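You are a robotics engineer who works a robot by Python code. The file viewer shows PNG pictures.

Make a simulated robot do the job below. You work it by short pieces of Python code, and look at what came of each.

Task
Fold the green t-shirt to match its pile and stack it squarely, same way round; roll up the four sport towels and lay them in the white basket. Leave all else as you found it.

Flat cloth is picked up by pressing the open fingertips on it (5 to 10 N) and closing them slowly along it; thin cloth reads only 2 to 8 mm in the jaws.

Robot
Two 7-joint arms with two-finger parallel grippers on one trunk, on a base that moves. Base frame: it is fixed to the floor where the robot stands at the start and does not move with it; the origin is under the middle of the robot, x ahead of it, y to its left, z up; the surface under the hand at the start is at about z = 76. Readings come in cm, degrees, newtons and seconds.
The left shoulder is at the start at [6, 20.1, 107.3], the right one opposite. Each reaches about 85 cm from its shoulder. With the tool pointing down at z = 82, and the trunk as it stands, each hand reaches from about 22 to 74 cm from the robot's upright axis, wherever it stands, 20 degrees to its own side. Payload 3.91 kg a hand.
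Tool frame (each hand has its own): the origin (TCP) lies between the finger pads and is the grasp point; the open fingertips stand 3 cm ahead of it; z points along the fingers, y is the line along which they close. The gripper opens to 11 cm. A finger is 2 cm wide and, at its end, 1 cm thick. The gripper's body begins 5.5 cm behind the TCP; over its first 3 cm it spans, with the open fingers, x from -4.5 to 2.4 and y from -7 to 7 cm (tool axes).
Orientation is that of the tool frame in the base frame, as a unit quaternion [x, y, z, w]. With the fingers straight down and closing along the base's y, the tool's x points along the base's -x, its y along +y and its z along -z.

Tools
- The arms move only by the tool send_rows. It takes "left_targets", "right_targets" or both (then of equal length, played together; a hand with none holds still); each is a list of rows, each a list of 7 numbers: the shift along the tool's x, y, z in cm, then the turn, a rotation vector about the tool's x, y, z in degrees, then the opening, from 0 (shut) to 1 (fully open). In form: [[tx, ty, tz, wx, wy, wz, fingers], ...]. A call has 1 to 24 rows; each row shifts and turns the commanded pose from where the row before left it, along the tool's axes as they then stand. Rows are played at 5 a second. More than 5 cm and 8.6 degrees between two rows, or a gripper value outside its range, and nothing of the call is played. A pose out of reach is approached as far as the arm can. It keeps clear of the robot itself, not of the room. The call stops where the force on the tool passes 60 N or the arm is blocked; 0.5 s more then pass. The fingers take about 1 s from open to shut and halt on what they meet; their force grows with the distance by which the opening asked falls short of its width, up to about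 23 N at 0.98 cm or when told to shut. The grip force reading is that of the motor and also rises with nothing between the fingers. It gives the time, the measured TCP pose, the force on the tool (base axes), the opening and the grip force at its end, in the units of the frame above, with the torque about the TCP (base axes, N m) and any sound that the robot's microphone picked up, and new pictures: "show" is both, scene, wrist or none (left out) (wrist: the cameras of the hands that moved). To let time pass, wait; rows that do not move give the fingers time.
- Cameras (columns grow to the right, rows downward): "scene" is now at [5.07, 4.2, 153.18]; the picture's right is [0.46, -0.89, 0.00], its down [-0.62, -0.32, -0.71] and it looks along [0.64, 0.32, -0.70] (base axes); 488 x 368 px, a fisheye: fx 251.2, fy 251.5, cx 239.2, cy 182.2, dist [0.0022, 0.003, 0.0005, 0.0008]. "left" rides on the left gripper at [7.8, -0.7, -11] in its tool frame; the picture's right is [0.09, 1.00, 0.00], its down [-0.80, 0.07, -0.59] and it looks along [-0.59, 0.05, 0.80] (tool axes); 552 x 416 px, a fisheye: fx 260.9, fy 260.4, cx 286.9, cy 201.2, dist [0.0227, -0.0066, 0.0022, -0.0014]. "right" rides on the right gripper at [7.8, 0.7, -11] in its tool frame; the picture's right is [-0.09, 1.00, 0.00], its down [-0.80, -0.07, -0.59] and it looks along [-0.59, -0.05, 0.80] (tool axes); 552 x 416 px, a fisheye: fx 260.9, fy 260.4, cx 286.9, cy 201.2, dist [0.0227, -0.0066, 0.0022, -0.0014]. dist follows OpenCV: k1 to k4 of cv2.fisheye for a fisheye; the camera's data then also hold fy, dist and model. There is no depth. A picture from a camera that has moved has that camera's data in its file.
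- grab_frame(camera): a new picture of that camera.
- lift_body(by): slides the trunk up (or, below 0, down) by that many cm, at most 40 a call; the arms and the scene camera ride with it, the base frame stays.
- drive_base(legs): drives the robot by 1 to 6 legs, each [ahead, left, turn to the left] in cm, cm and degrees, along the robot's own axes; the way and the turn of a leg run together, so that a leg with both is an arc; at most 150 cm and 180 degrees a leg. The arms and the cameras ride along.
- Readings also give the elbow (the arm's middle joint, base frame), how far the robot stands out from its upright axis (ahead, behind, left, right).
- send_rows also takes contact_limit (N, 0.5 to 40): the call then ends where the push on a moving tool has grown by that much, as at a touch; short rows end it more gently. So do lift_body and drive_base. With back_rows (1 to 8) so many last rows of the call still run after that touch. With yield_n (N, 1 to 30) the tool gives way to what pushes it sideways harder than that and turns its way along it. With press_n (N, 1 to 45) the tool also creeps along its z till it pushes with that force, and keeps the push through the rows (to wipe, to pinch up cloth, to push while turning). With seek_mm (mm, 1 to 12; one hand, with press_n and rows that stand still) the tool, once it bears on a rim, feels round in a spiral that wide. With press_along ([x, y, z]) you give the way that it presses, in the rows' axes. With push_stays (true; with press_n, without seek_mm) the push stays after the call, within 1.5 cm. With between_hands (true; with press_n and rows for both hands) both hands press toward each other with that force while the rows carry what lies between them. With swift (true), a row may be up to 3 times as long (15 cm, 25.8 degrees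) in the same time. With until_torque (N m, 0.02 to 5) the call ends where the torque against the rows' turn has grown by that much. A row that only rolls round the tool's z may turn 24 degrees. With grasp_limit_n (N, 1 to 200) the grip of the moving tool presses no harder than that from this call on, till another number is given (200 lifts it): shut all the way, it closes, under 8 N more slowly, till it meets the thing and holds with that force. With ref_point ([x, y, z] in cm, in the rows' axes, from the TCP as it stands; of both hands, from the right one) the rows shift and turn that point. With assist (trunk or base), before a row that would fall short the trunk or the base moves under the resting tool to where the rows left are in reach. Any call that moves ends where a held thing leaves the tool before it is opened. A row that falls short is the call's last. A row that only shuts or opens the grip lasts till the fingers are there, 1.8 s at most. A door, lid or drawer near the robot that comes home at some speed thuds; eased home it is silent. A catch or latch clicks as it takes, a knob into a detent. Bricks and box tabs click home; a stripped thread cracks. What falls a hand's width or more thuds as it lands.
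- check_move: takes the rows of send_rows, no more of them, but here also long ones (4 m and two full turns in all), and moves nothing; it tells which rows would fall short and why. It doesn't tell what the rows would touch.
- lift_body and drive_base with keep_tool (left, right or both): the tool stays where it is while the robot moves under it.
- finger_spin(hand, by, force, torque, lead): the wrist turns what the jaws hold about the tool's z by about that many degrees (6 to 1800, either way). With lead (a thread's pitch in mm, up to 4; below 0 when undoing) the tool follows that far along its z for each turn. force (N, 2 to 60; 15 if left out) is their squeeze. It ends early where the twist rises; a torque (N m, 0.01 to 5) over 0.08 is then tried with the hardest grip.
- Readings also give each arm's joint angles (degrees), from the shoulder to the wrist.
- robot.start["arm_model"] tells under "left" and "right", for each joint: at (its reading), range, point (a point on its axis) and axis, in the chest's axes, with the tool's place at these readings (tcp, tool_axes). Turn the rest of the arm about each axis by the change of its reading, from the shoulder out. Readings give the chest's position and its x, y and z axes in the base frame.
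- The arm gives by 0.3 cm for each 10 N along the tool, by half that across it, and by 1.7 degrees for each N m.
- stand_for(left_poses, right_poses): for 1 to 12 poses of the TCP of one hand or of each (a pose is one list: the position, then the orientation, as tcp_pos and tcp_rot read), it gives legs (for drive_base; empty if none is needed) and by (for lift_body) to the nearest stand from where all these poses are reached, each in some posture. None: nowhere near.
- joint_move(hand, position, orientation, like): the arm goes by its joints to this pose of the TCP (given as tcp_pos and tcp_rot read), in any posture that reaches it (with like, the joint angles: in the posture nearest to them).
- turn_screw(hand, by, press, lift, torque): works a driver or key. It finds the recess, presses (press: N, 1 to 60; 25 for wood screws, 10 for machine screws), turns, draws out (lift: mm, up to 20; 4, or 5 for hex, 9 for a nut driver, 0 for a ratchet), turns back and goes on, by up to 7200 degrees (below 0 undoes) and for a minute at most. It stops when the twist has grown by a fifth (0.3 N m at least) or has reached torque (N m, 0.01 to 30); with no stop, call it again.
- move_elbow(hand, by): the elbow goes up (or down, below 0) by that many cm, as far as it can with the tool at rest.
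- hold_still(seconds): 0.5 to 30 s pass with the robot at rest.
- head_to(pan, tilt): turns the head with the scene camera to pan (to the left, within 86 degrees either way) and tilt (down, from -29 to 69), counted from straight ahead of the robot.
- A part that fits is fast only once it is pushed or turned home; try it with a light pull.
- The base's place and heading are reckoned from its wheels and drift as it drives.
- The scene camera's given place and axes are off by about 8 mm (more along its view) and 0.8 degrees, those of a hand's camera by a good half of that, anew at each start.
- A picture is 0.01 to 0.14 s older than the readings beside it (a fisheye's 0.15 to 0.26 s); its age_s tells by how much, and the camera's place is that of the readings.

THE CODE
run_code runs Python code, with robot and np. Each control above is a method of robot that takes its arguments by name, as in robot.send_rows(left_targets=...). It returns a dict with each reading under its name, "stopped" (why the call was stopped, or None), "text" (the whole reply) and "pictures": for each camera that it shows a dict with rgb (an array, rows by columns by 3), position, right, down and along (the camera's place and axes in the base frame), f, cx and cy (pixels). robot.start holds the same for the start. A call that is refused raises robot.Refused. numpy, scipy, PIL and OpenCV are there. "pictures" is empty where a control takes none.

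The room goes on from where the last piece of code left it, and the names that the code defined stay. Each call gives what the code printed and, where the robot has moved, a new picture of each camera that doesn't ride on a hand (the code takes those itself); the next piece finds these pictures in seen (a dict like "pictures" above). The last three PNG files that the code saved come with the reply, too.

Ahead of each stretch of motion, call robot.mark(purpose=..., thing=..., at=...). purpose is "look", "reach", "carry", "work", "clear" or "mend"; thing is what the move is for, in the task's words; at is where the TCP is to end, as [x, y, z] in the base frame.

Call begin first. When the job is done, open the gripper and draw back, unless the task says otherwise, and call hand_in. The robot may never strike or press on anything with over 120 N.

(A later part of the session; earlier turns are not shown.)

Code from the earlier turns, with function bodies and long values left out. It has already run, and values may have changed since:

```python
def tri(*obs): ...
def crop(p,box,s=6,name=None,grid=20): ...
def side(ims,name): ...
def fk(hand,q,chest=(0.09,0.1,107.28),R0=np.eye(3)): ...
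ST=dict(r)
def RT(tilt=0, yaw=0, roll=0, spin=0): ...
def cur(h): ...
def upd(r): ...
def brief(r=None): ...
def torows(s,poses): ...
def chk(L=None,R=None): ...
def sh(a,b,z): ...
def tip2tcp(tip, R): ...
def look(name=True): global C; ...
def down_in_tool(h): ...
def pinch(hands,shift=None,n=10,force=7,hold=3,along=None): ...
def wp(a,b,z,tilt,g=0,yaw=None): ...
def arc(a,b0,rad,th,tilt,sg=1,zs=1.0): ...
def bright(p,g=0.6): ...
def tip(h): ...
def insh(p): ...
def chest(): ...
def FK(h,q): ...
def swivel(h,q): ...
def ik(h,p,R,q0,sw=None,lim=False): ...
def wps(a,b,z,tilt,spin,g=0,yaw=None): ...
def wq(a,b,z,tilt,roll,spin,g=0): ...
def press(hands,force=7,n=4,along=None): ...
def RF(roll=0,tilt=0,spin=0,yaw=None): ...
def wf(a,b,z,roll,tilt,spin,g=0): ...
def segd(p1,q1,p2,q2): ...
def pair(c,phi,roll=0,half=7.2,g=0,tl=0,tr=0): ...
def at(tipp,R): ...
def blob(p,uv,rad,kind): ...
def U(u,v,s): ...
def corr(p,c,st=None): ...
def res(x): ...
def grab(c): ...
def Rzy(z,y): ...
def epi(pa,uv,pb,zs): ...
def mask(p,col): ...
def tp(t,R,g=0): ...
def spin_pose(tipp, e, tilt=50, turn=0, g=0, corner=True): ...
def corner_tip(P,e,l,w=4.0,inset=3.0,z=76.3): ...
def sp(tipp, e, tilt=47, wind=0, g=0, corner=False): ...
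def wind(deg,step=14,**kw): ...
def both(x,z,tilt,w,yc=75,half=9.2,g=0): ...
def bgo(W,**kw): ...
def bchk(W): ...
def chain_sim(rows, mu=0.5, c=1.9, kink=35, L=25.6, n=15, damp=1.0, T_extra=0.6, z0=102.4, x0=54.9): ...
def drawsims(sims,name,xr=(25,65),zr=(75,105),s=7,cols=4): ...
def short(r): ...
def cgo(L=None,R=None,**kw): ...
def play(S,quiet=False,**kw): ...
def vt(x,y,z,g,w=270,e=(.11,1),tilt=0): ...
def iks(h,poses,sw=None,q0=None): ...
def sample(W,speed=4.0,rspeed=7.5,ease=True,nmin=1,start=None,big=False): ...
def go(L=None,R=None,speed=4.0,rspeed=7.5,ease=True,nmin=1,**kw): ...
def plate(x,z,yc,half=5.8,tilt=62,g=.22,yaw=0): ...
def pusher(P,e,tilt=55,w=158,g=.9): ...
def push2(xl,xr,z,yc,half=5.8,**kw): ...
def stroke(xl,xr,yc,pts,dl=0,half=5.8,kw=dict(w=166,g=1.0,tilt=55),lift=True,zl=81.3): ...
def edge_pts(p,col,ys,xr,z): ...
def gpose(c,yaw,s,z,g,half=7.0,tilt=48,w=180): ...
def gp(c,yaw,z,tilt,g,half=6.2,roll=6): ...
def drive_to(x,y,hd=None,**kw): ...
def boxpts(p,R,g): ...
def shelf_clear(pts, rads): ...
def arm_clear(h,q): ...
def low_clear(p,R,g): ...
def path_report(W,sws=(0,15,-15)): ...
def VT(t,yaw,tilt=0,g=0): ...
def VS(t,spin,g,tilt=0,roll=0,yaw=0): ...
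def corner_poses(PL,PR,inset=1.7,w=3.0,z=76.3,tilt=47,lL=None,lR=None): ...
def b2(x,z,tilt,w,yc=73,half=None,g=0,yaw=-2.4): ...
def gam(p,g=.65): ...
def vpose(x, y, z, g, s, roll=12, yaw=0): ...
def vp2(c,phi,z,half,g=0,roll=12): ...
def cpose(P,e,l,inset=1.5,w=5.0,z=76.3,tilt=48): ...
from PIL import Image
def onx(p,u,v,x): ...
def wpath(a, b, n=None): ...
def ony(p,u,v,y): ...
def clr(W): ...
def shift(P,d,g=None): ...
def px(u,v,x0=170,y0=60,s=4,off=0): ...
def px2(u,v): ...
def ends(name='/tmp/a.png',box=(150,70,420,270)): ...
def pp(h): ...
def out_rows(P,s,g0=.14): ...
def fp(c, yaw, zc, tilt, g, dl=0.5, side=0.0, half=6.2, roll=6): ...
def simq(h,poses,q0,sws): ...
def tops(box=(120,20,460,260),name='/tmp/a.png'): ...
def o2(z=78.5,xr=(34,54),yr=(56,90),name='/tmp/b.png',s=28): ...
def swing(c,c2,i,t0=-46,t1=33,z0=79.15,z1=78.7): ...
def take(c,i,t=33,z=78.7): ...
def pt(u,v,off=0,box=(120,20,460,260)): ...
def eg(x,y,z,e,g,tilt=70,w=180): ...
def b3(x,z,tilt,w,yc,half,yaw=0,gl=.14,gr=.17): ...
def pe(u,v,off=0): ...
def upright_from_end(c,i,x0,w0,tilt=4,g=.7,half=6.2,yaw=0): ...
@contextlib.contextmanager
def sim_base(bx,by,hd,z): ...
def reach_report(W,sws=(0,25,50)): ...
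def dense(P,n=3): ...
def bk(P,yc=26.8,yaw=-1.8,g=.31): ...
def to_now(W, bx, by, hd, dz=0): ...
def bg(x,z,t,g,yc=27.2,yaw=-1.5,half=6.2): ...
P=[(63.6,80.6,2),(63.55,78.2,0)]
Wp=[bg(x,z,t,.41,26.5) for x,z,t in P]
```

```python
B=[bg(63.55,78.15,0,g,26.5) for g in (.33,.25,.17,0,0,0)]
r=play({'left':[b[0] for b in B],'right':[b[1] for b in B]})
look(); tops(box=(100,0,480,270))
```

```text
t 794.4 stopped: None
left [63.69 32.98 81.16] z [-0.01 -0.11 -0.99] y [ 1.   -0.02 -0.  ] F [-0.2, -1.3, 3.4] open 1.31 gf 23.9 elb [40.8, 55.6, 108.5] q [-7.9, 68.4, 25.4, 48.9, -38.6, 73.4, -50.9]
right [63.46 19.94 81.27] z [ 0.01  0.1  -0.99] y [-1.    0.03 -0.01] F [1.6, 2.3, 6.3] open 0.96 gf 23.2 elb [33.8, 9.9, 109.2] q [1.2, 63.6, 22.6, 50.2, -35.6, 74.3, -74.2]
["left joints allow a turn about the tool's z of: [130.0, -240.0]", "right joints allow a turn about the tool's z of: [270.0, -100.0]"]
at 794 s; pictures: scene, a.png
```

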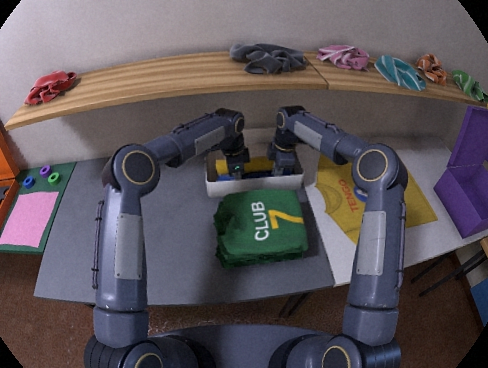

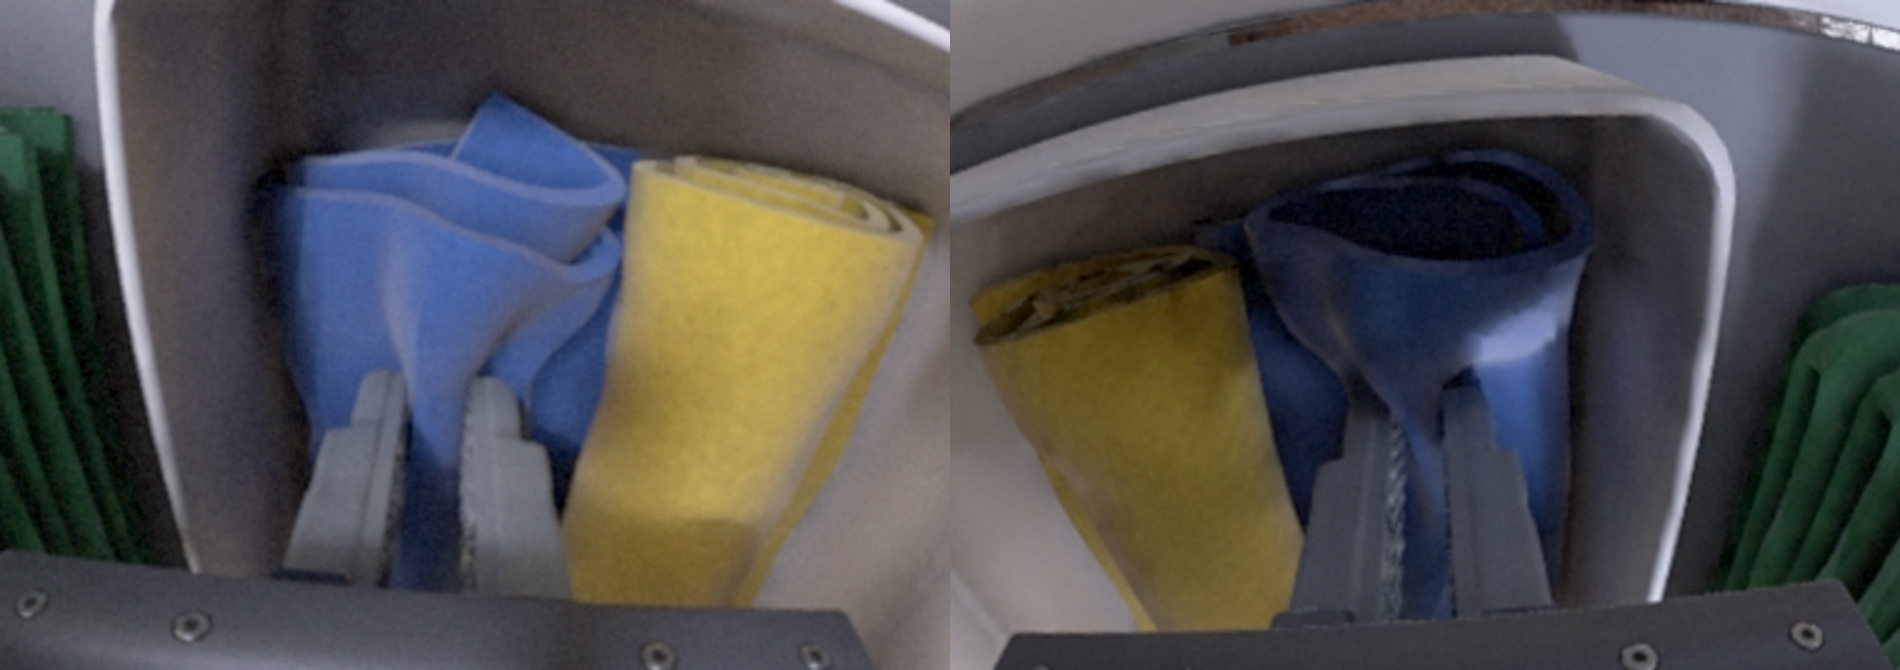

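```python
P=[(63.8,80.5,9),(64.2,84.5,28),(63.5,88.5,43),(58,92,44),(50,95.5,34)]
Wp=[bg(x,z,t,0,26.5) for x,z,t in dense([(63.55,78.2,0)]+P)]
reach_report(Wp,(0,25)); print([tuple(map(float,low_clear(*w[0]))) for w in Wp])
```

```text
left [(0, np.float64(2.6), np.float64(0.0), 48), (25, np.float64(2.6), np.float64(0.0), 48)]
   right [(0, np.float64(2.5), np.float64(0.0), 50), (25, np.float64(2.7), np.float64(0.0), 50)]
[(99.0, 2.8, 70.8), (99.0, 3.3, 70.4), (99.0, 3.8, 70.1), (99.0, 4.2, 69.7), (99.0, 5.4, 68.8), (5.7, 6.1, 67.8), (3.8, 6.7, 66.8), (3.6, 8.6, 65.6), (4.0, 9.4, 64.4), (4.4, 11.6, 63.3), (5.5, 14.1, 61.4), (6.6, 16.6, 59.5), (7.7, 99.0, 57.6), (9.5, 99.0, 55.5), (11.3, 99.0, 53.5), (13.1, 99.0, 51.5)]
at 794 s; pictures: none, as the robot has not moved
```

```python
robot.mark(purpose='mend',thing='blue towel: back to the table to be rolled tighter',at=[48,33,98])
r=bgo([bg(x,z,t,0,26.5) for x,z,t in P[:4]],speed=2.2,rspeed=7)
look()
side([Image.fromarray(gam(C['left'])['rgb']).resize((828,624),Image.LANCZOS),Image.fromarray(gam(C['right'])['rgb']).resize((828,624),Image.LANCZOS)],'/tmp/a.png')
crop(gam(C['scene']),(190,110,320,220),8,'/tmp/b.png',grid=0)
```

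```text
t 797.1 stopped: None
left [56.13 33.05 94.03] z [ 0.69 -0.12 -0.72] y [ 0.72 -0.02  0.69] F [1.2, 0.5, -0.1] open 1.18 gf 20.6 elb [26.9, 58.0, 124.4] q [-28.7, 35.0, 6.5, 99.2, -76.9, 39.4, -0.9]
right [55.65 19.98 93.75] z [ 0.69  0.09 -0.72] y [-0.72  0.02 -0.69] F [0.9, 1.8, 1.3] open 0.8 gf 19.6 elb [16.5, 8.6, 124.9] q [-6.3, 23.3, 7.5, 106.2, -60.8, 18.0, -40.6]
["left joints allow a turn about the tool's z of: [170.0, -280.0]", "right joints allow a turn about the tool's z of: [330.0, -140.0]"]
at 798 s; pictures: scene, a.png, b.png
```

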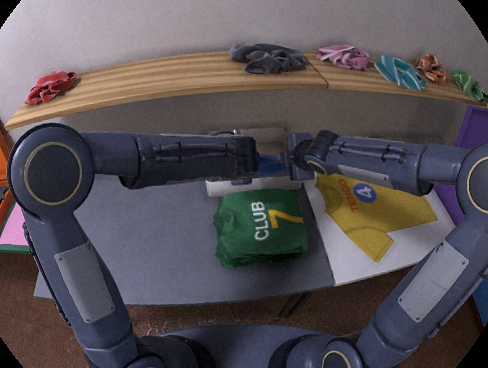

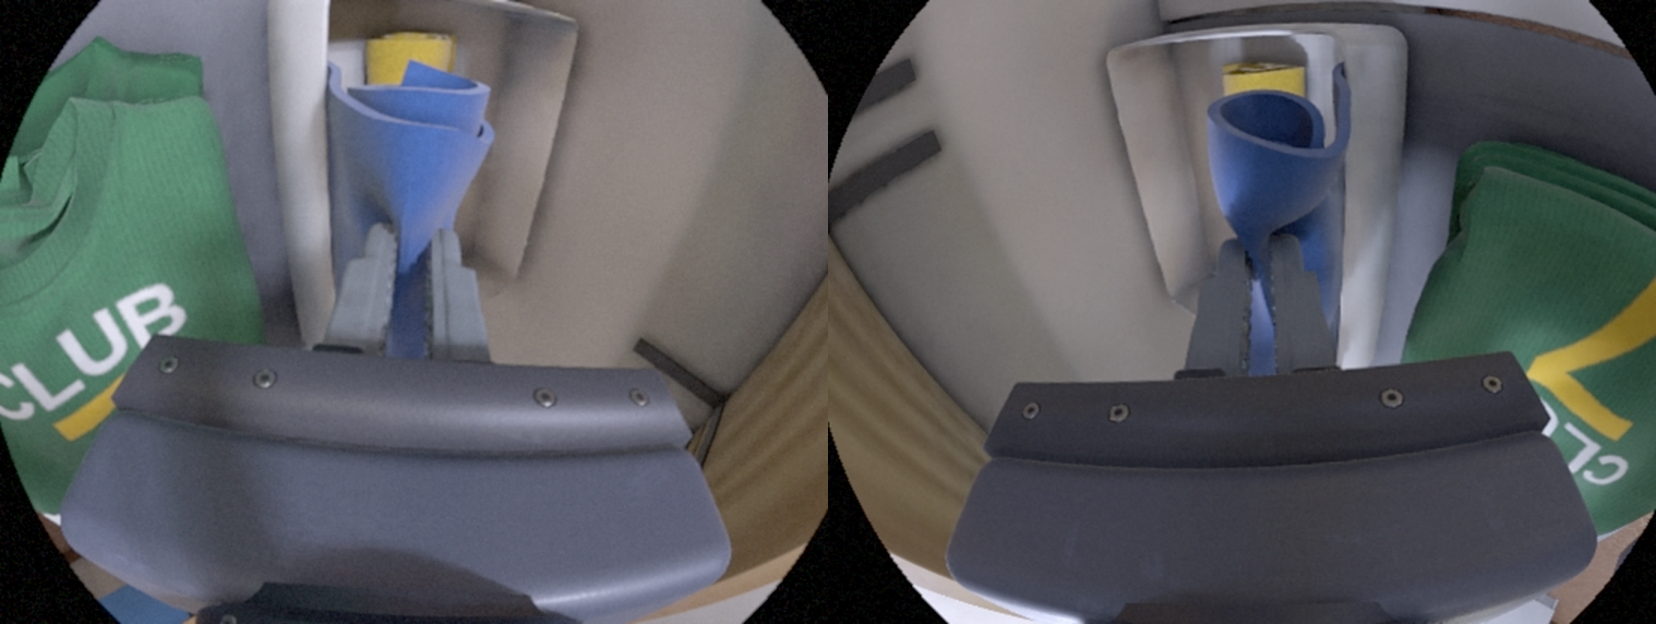

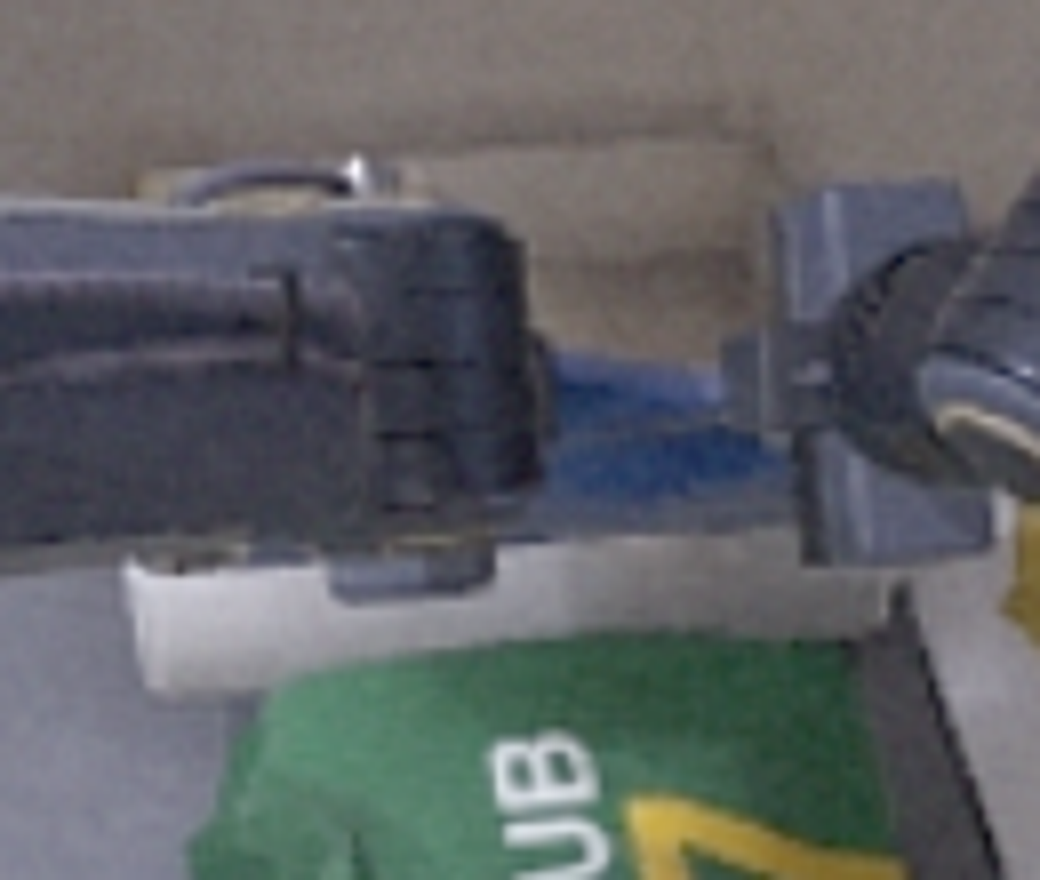

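```python
r=bgo([bg(53,96,36,0,26.5),bg(49,99.5,26,0,26.5)],speed=3,rspeed=7,quiet=True)
r=upd(robot.lift_body(by=12)); print(r['chest position'],r['time'])
r=drive_to(-1.5,72.8,-2.4); brief(r)
look()
side([Image.fromarray(gam(C['left'])['rgb']).resize((828,624),Image.LANCZOS),Image.fromarray(gam(C['right'])['rgb']).resize((828,624),Image.LANCZOS)],'/tmp/a.png')
print(tip('left'),tip('right'))
```

```text
[1.44, 40.26, 107.21] 802.0
base [-2.95, 72.44, -2.2] None 804.9
t 804.9 stopped: None
left [ 44.07  69.56 114.16] z [ 0.45 -0.08 -0.89] y [0.9  0.05 0.44] F [0.7, 1.0, -0.4] open 1.12 gf 19.1 elb [17.2, 96.4, 138.0] q [-25.6, 25.5, 20.7, 92.0, -44.4, 61.8, -25.6]
right [ 45.03  56.63 114.27] z [ 0.43  0.13 -0.89] y [-0.9  -0.06 -0.44] F [0.7, 1.4, 1.1] open 0.8 gf 18.9 elb [8.6, 40.3, 138.3] q [1.9, 11.5, 24.6, 98.9, -28.9, 53.4, -66.6]
[ 45.4   69.66 111.45] [ 46.35  56.7  111.56]
at 807 s; pictures: scene, a.png
```

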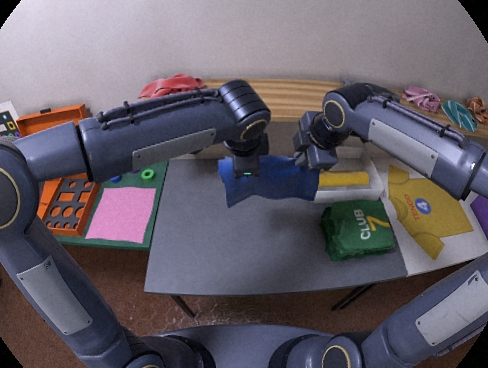

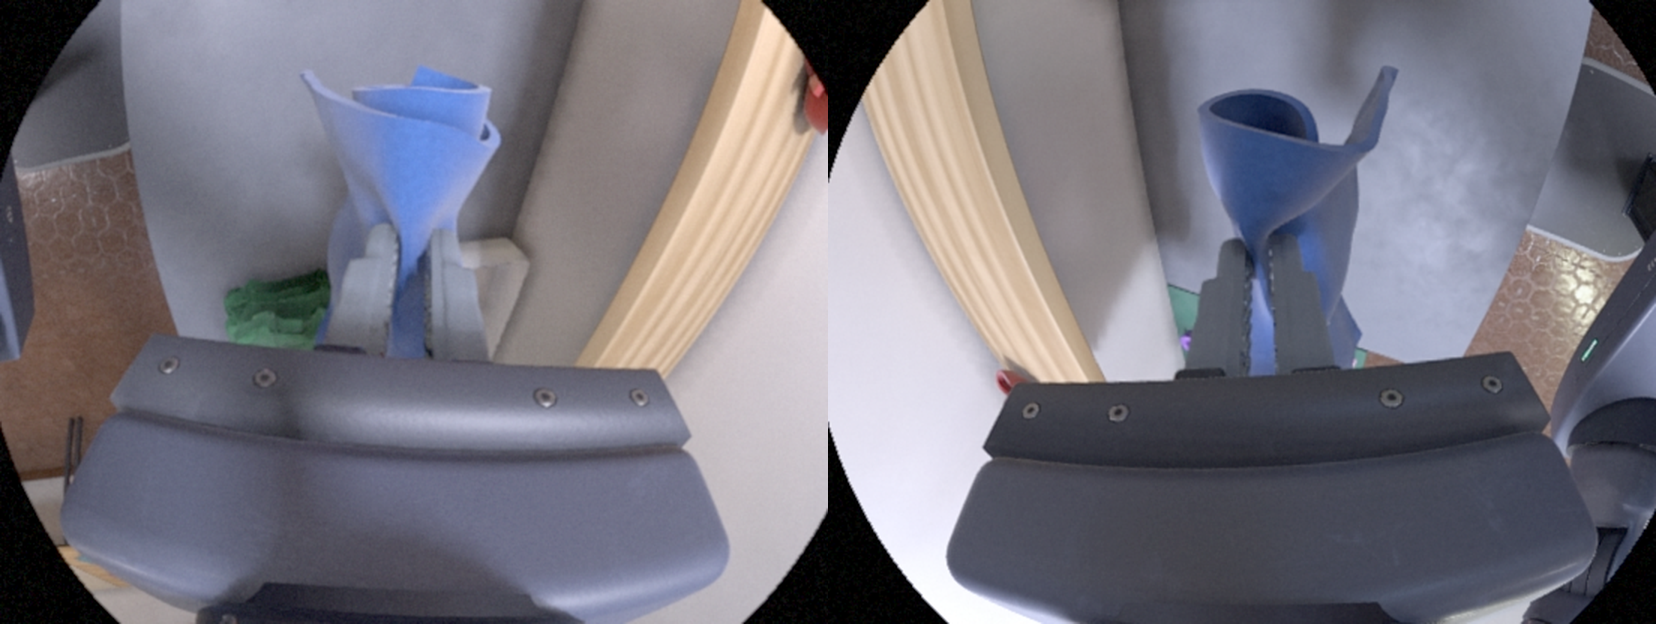

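```python
def tg(x,z,t,g,yc=73,yaw=-2.2,half=6.2): return gp((x,yc),yaw,z,t,g,half)
r=bgo([tg(51,100,30,0,69.5,0),tg(56,91,33,0)],speed=4,rspeed=7,quiet=True)
look(); S_=C['scene']
crop(gam(C['scene']),(170,150,300,260),7,'/tmp/b.png',grid=10)
tops(box=(100,0,480,270))
```

```text
at 811 s; pictures: scene, b.png, a.png
```

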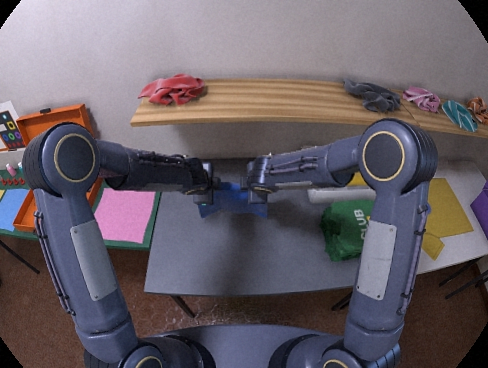

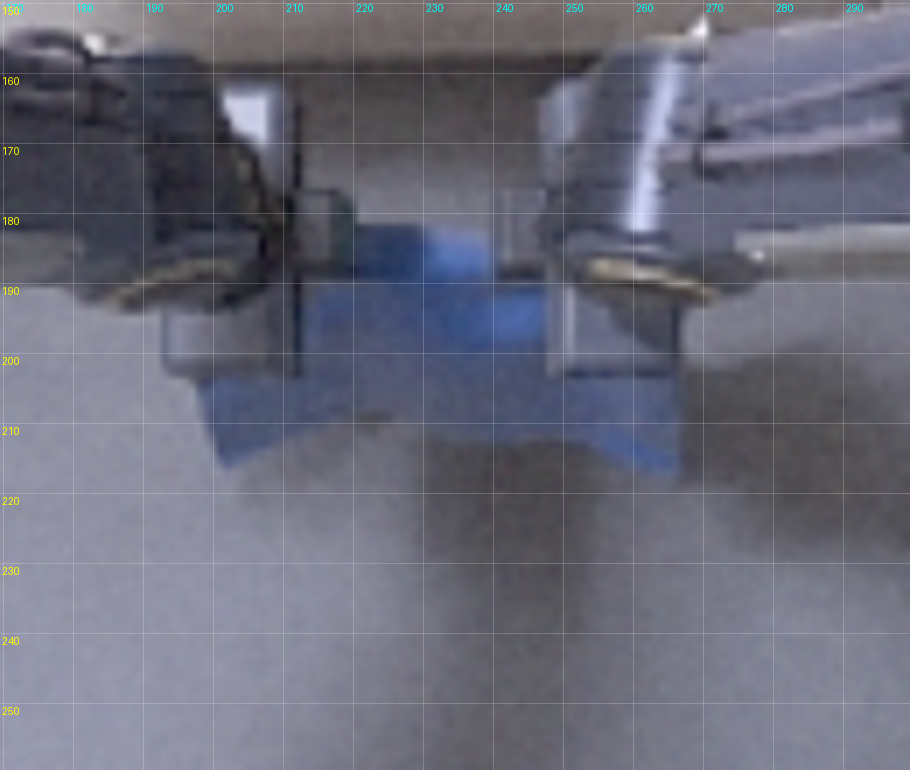

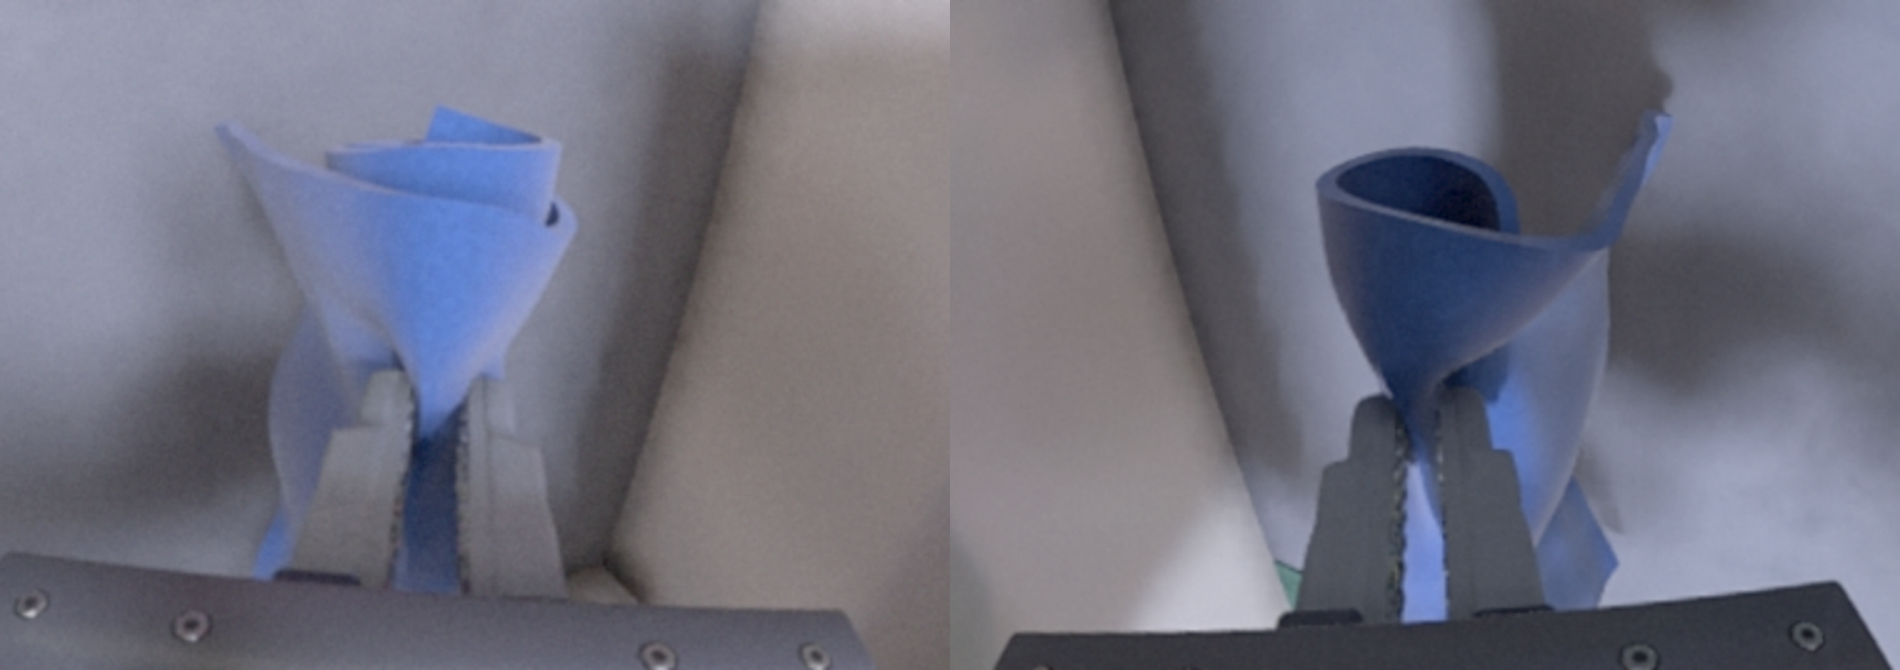

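```python
B=[tg(x,z,t,0) for x,z,t in [(50,89,32),(44.5,85.2,25),(41.2,81.6,16),(39.8,79.2,9),(39.5,78.5,5)]]
r=bchk(B); assert r['text'].startswith('every row')
r=play({'left':[b[0] for b in B],'right':[b[1] for b in B]},swift=True)
look(); tops(box=(100,0,480,270)); o2(76.5,(32,58),(56,90),'/tmp/b.png',26)
```

```text
every row is in reach
t 812.0 stopped: None
left [39.57 79.59 81.6 ] z [ 0.09 -0.1  -0.99] y [ 0.99 -0.04  0.1 ] F [0.7, -0.2, 0.9] open 1.02 gf 17.3 elb [30.0, 96.9, 128.2] q [-4.2, 50.3, 9.0, 113.6, -60.4, 25.5, -24.5]
right [38.92 66.66 81.55] z [ 0.1   0.1  -0.99] y [-0.99  0.04 -0.09] F [1.2, 1.6, 2.6] open 0.74 gf 18.0 elb [29.0, 48.7, 127.7] q [-10.2, 53.7, 9.8, 110.8, -59.7, 26.8, -18.5]
["left joints allow a turn about the tool's z of: [160.0, -310.0]", "right joints allow a turn about the tool's z of: [300.0, -160.0]"]
at 812 s; pictures: scene, a.png, b.png
```

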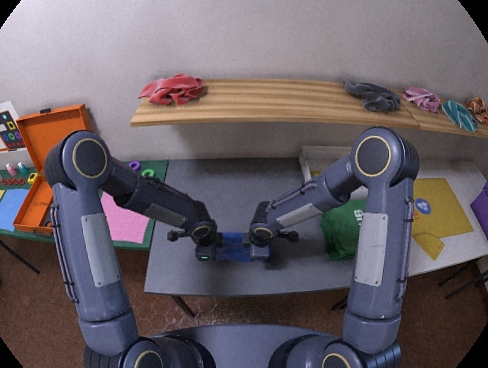

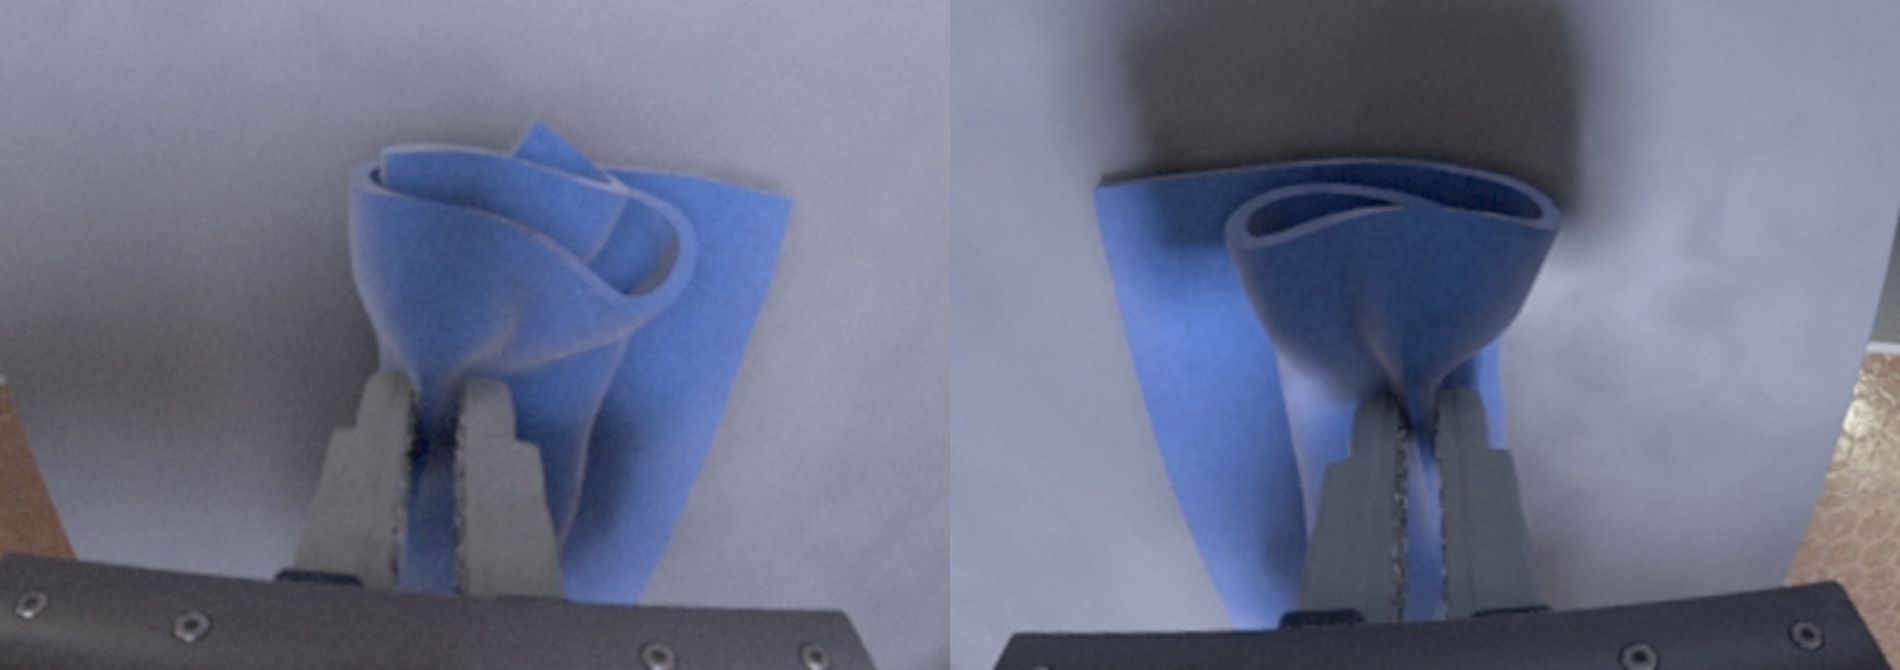

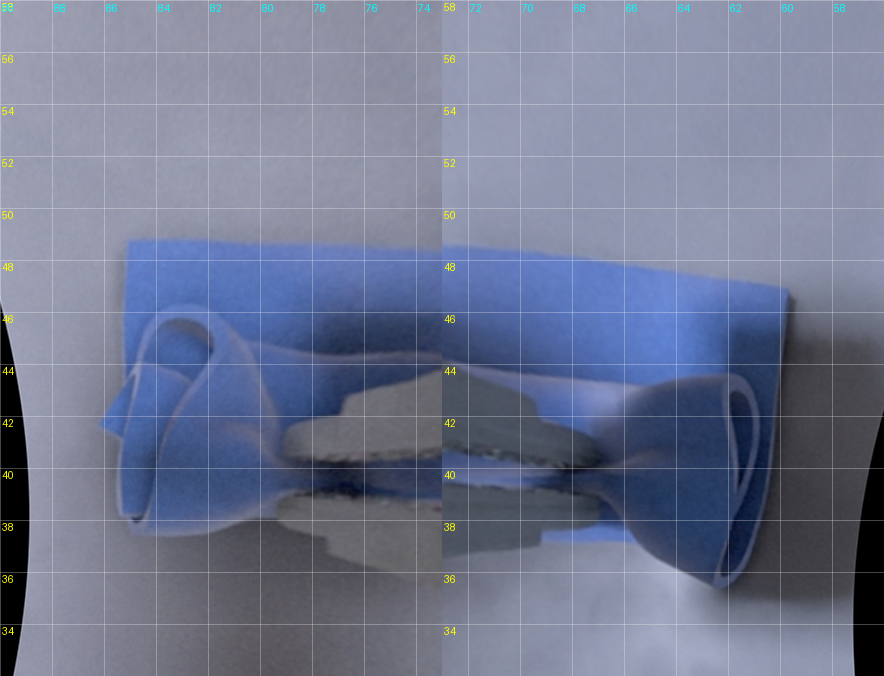

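```python
r=bgo([tg(38.3,79.6,5,0),tg(34.8,80.0,5,0)],speed=1.5)
look(); tops(box=(100,0,480,270)); o2(76.5,(28,54),(56,90),'/tmp/b.png',26)
```

```text
t 813.5 stopped: None
left [34.82 79.54 82.96] z [ 0.08 -0.11 -0.99] y [ 1.   -0.04  0.09] F [0.1, -0.3, -0.9] open 1.02 gf 17.3 elb [27.9, 95.8, 130.8] q [-9.4, 45.7, 5.8, 122.8, -63.4, 21.3, -16.2]
right [34.33 66.41 82.89] z [ 0.09  0.1  -0.99] y [-1.    0.04 -0.08] F [0.6, 1.7, 0.7] open 0.74 gf 18.8 elb [26.9, 49.5, 130.2] q [-14.3, 49.1, 7.5, 119.7, -61.9, 23.2, -11.9]
["left joints allow a turn about the tool's z of: [160.0, -310.0]", "right joints allow a turn about the tool's z of: [300.0, -170.0]"]
at 813 s; pictures: scene, a.png, b.png
```

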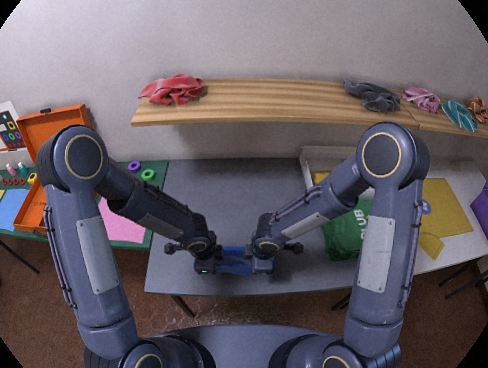

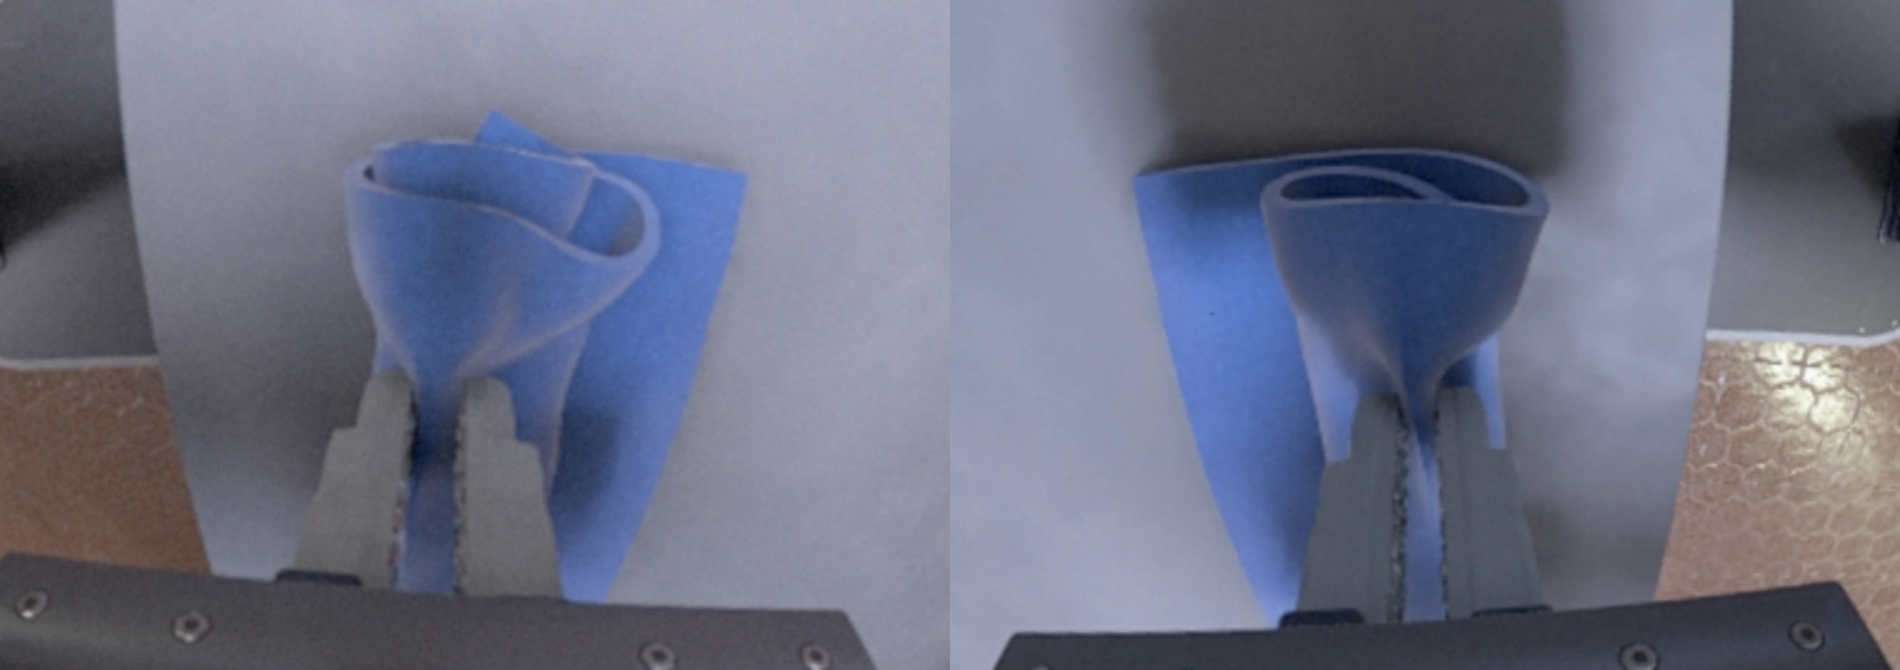

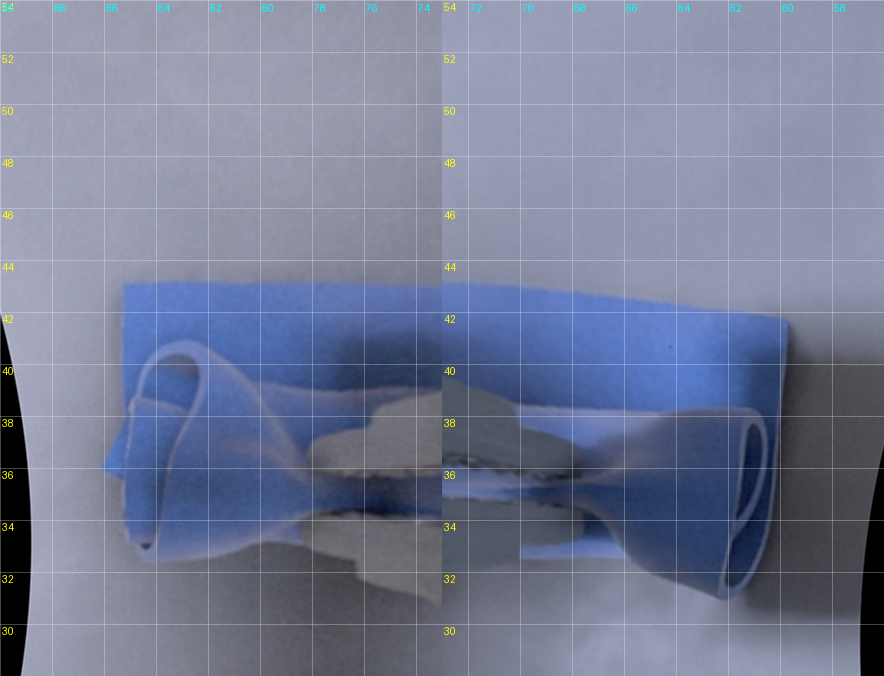

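```python
robot.mark(purpose='mend',thing='blue towel: take its free hem to unroll it',at=[41,80.8,80])
B=[tg(34.8,79.0,5,0),tg(34.8,78.9,5,.2),tg(34.8,79.0,5,.3),tg(34.8,80.3,4,.3),tg(35.6,82.0,2,.3),tg(38.3,82.6,0,.28,half=6.9),tg(41,81.5,0,.27,half=7.5)]
r=play({'left':[b[0] for b in B],'right':[b[1] for b in B]})
look(); tops(box=(100,0,480,270)); o2(76.4,(28,54),(56,90),'/tmp/b.png',26)
```

```text
t 815.7 stopped: None
left [41.31 80.83 84.38] z [-0.01 -0.1  -0.99] y [ 1.   -0.04 -0.01] F [-0.2, 0.8, -0.8] open 3.04 gf 0.1 elb [29.5, 100.7, 127.7] q [4.0, 48.6, 18.2, 107.1, -47.6, 38.7, -40.2]
right [40.73 65.2  84.47] z [-0.    0.1  -0.99] y [-1.    0.03  0.  ] F [0.4, 0.2, 0.7] open 3.04 gf 0.1 elb [28.5, 44.7, 127.2] q [-1.8, 51.7, 18.8, 104.6, -47.9, 39.6, -34.7]
["left joints allow a turn about the tool's z of: [150.0, -300.0]", "right joints allow a turn about the tool's z of: [290.0, -150.0]"]
at 816 s; pictures: scene, a.png, b.png
```

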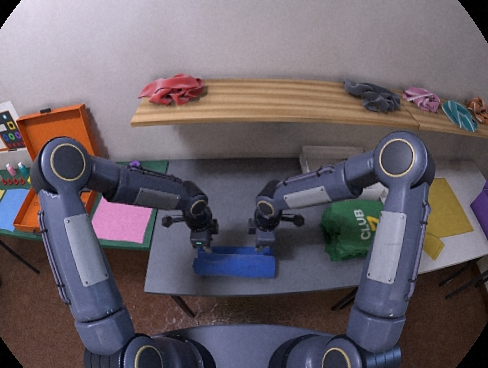

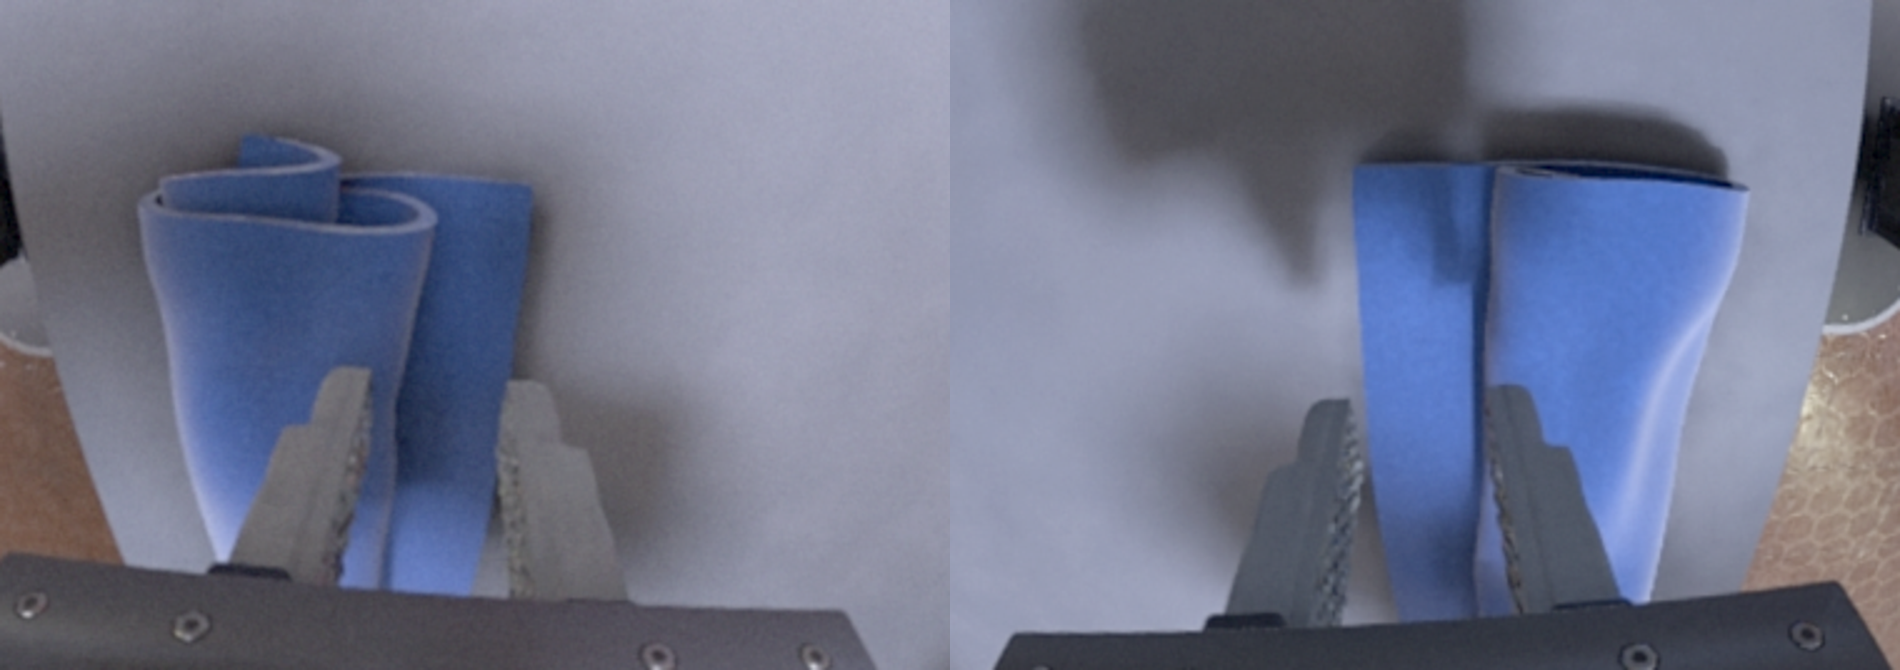

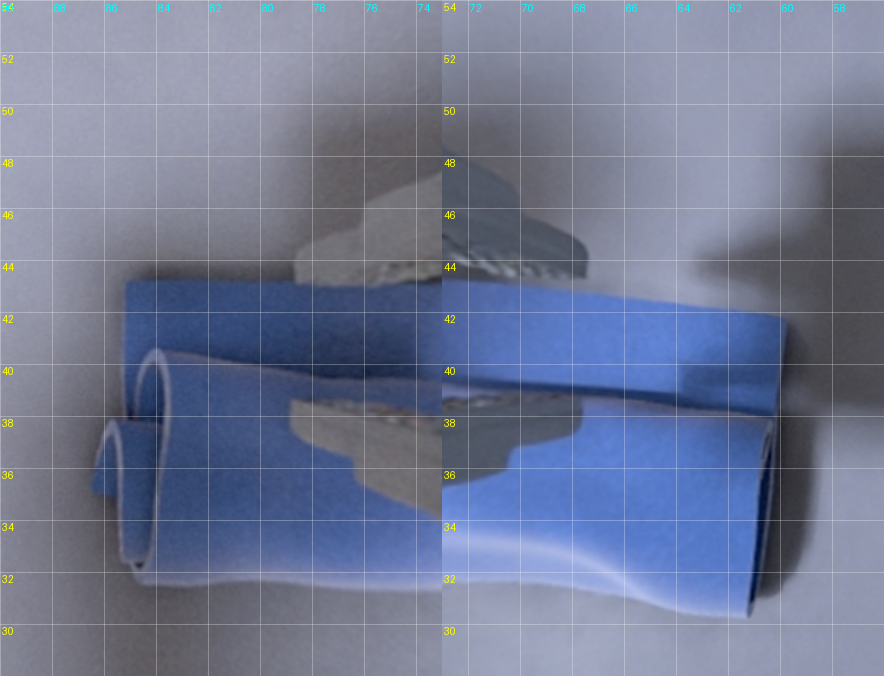

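```python
Rv=RT(0,-2.2,0,0)
def vp(x,y,z,g,R=Rv): return (at((x,y,z),R),R,g)
r=cgo([vp(41.9,82.1,81.0,.39)],[vp(40.9,63.1,81.0,.39)],speed=3,rspeed=18,quiet=True)
r=cgo([vp(41.85,82.1,76.6,.39)],[vp(40.85,63.1,76.6,.39)],speed=1.8,quiet=True)
r=press(['left','right'],force=6,n=3); brief(r)
look(); tops(box=(130,70,440,290))
```

```text
t 820.3 stopped: None
left [41.92 82.03 79.33] z [-0.   -0.01 -1.  ] y [ 0.04  1.   -0.01] F [-0.2, 0.1, 7.0] open 4.26 gf 0.1 elb [30.8, 91.5, 127.6] q [-14.2, 55.3, -7.4, 104.3, -30.0, 27.2, 37.4]
right [40.84 63.18 79.31] z [ 0.    0.01 -1.  ] y [0.03 1.   0.01] F [0.3, 0.4, 4.8] open 4.16 gf 0.2 elb [29.4, 53.5, 127.41] q [-18.8, 57.6, -6.6, 102.9, -29.8, 27.9, 42.0]
["left joints allow a turn about the tool's z of: [240.0, -210.0]", "right joints allow a turn about the tool's z of: [200.0, -240.0]"]
at 820 s; pictures: scene, a.png
```

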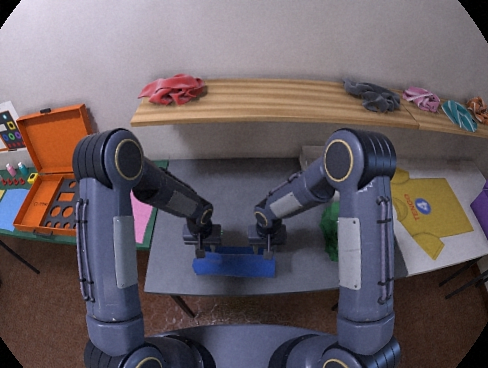

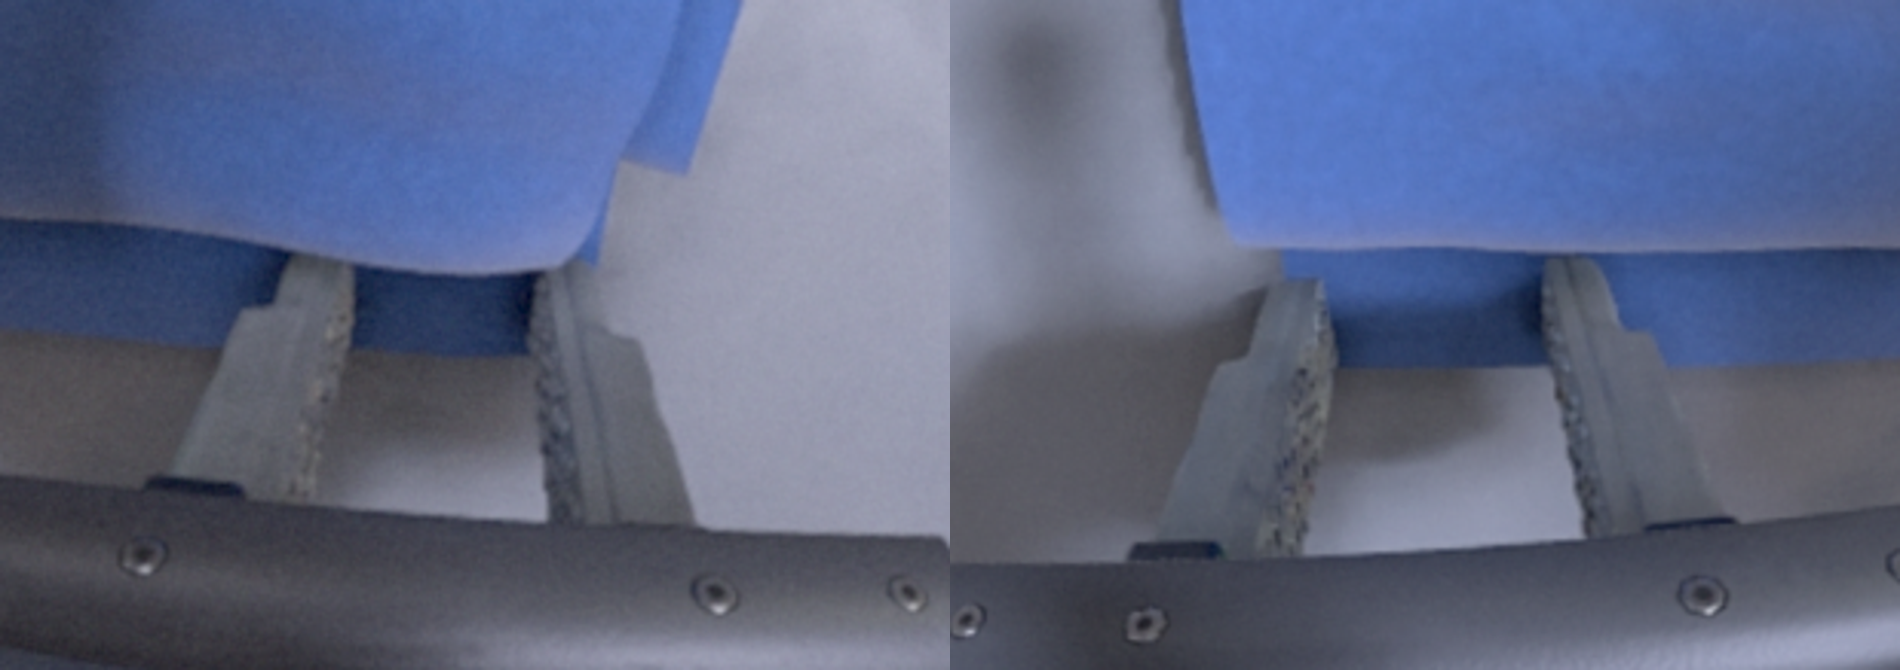

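```python
def ensure_shut(hands):
    for h in hands:
        if ST[h+'_grasp_force']<15:
            upd(robot.send_rows(**{h+'_targets':[[0,0,0,0,0,0,0.03],[0,0,0,0,0,0,0],[0,0,0,0,0,0,0]]})); print('reshut',h,ST[h+'_grasp_force'],ST[h+'_opening'])
r=pinch(['left','right'],shift={'left':-1.3,'right':1.3},n=6,force=6,hold=2)
ensure_shut(['left','right'])
look(); tops(box=(130,70,440,290)); print(tip('left'),tip('right'))
```

```text
t 822.1 stopped: None
left [41.84 80.64 79.34] z [-0.   -0.01 -1.  ] y [ 0.04  1.   -0.01] F [0.1, -1.6, 6.0] open 0.58 gf 7.8 elb [30.8, 90.5, 127.5] q [-16.0, 56.2, -7.4, 103.7, -29.4, 27.3, 38.9]
right [40.92 64.5  79.3 ] z [ 0.    0.01 -1.  ] y [0.03 1.   0.01] F [0.9, 0.7, 4.9] open 0.45 gf 22.8 elb [29.4, 54.3, 127.2] q [-20.2, 58.5, -6.3, 101.9, -29.2, 28.5, 43.0]
["left joints allow a turn about the tool's z of: [240.0, -210.0]", "right joints allow a turn about the tool's z of: [200.0, -240.0]"]
reshut left 23.2 0.45
[41.84 80.52 76.44] [40.92 64.52 76.3 ]
at 824 s; pictures: scene, a.png
```

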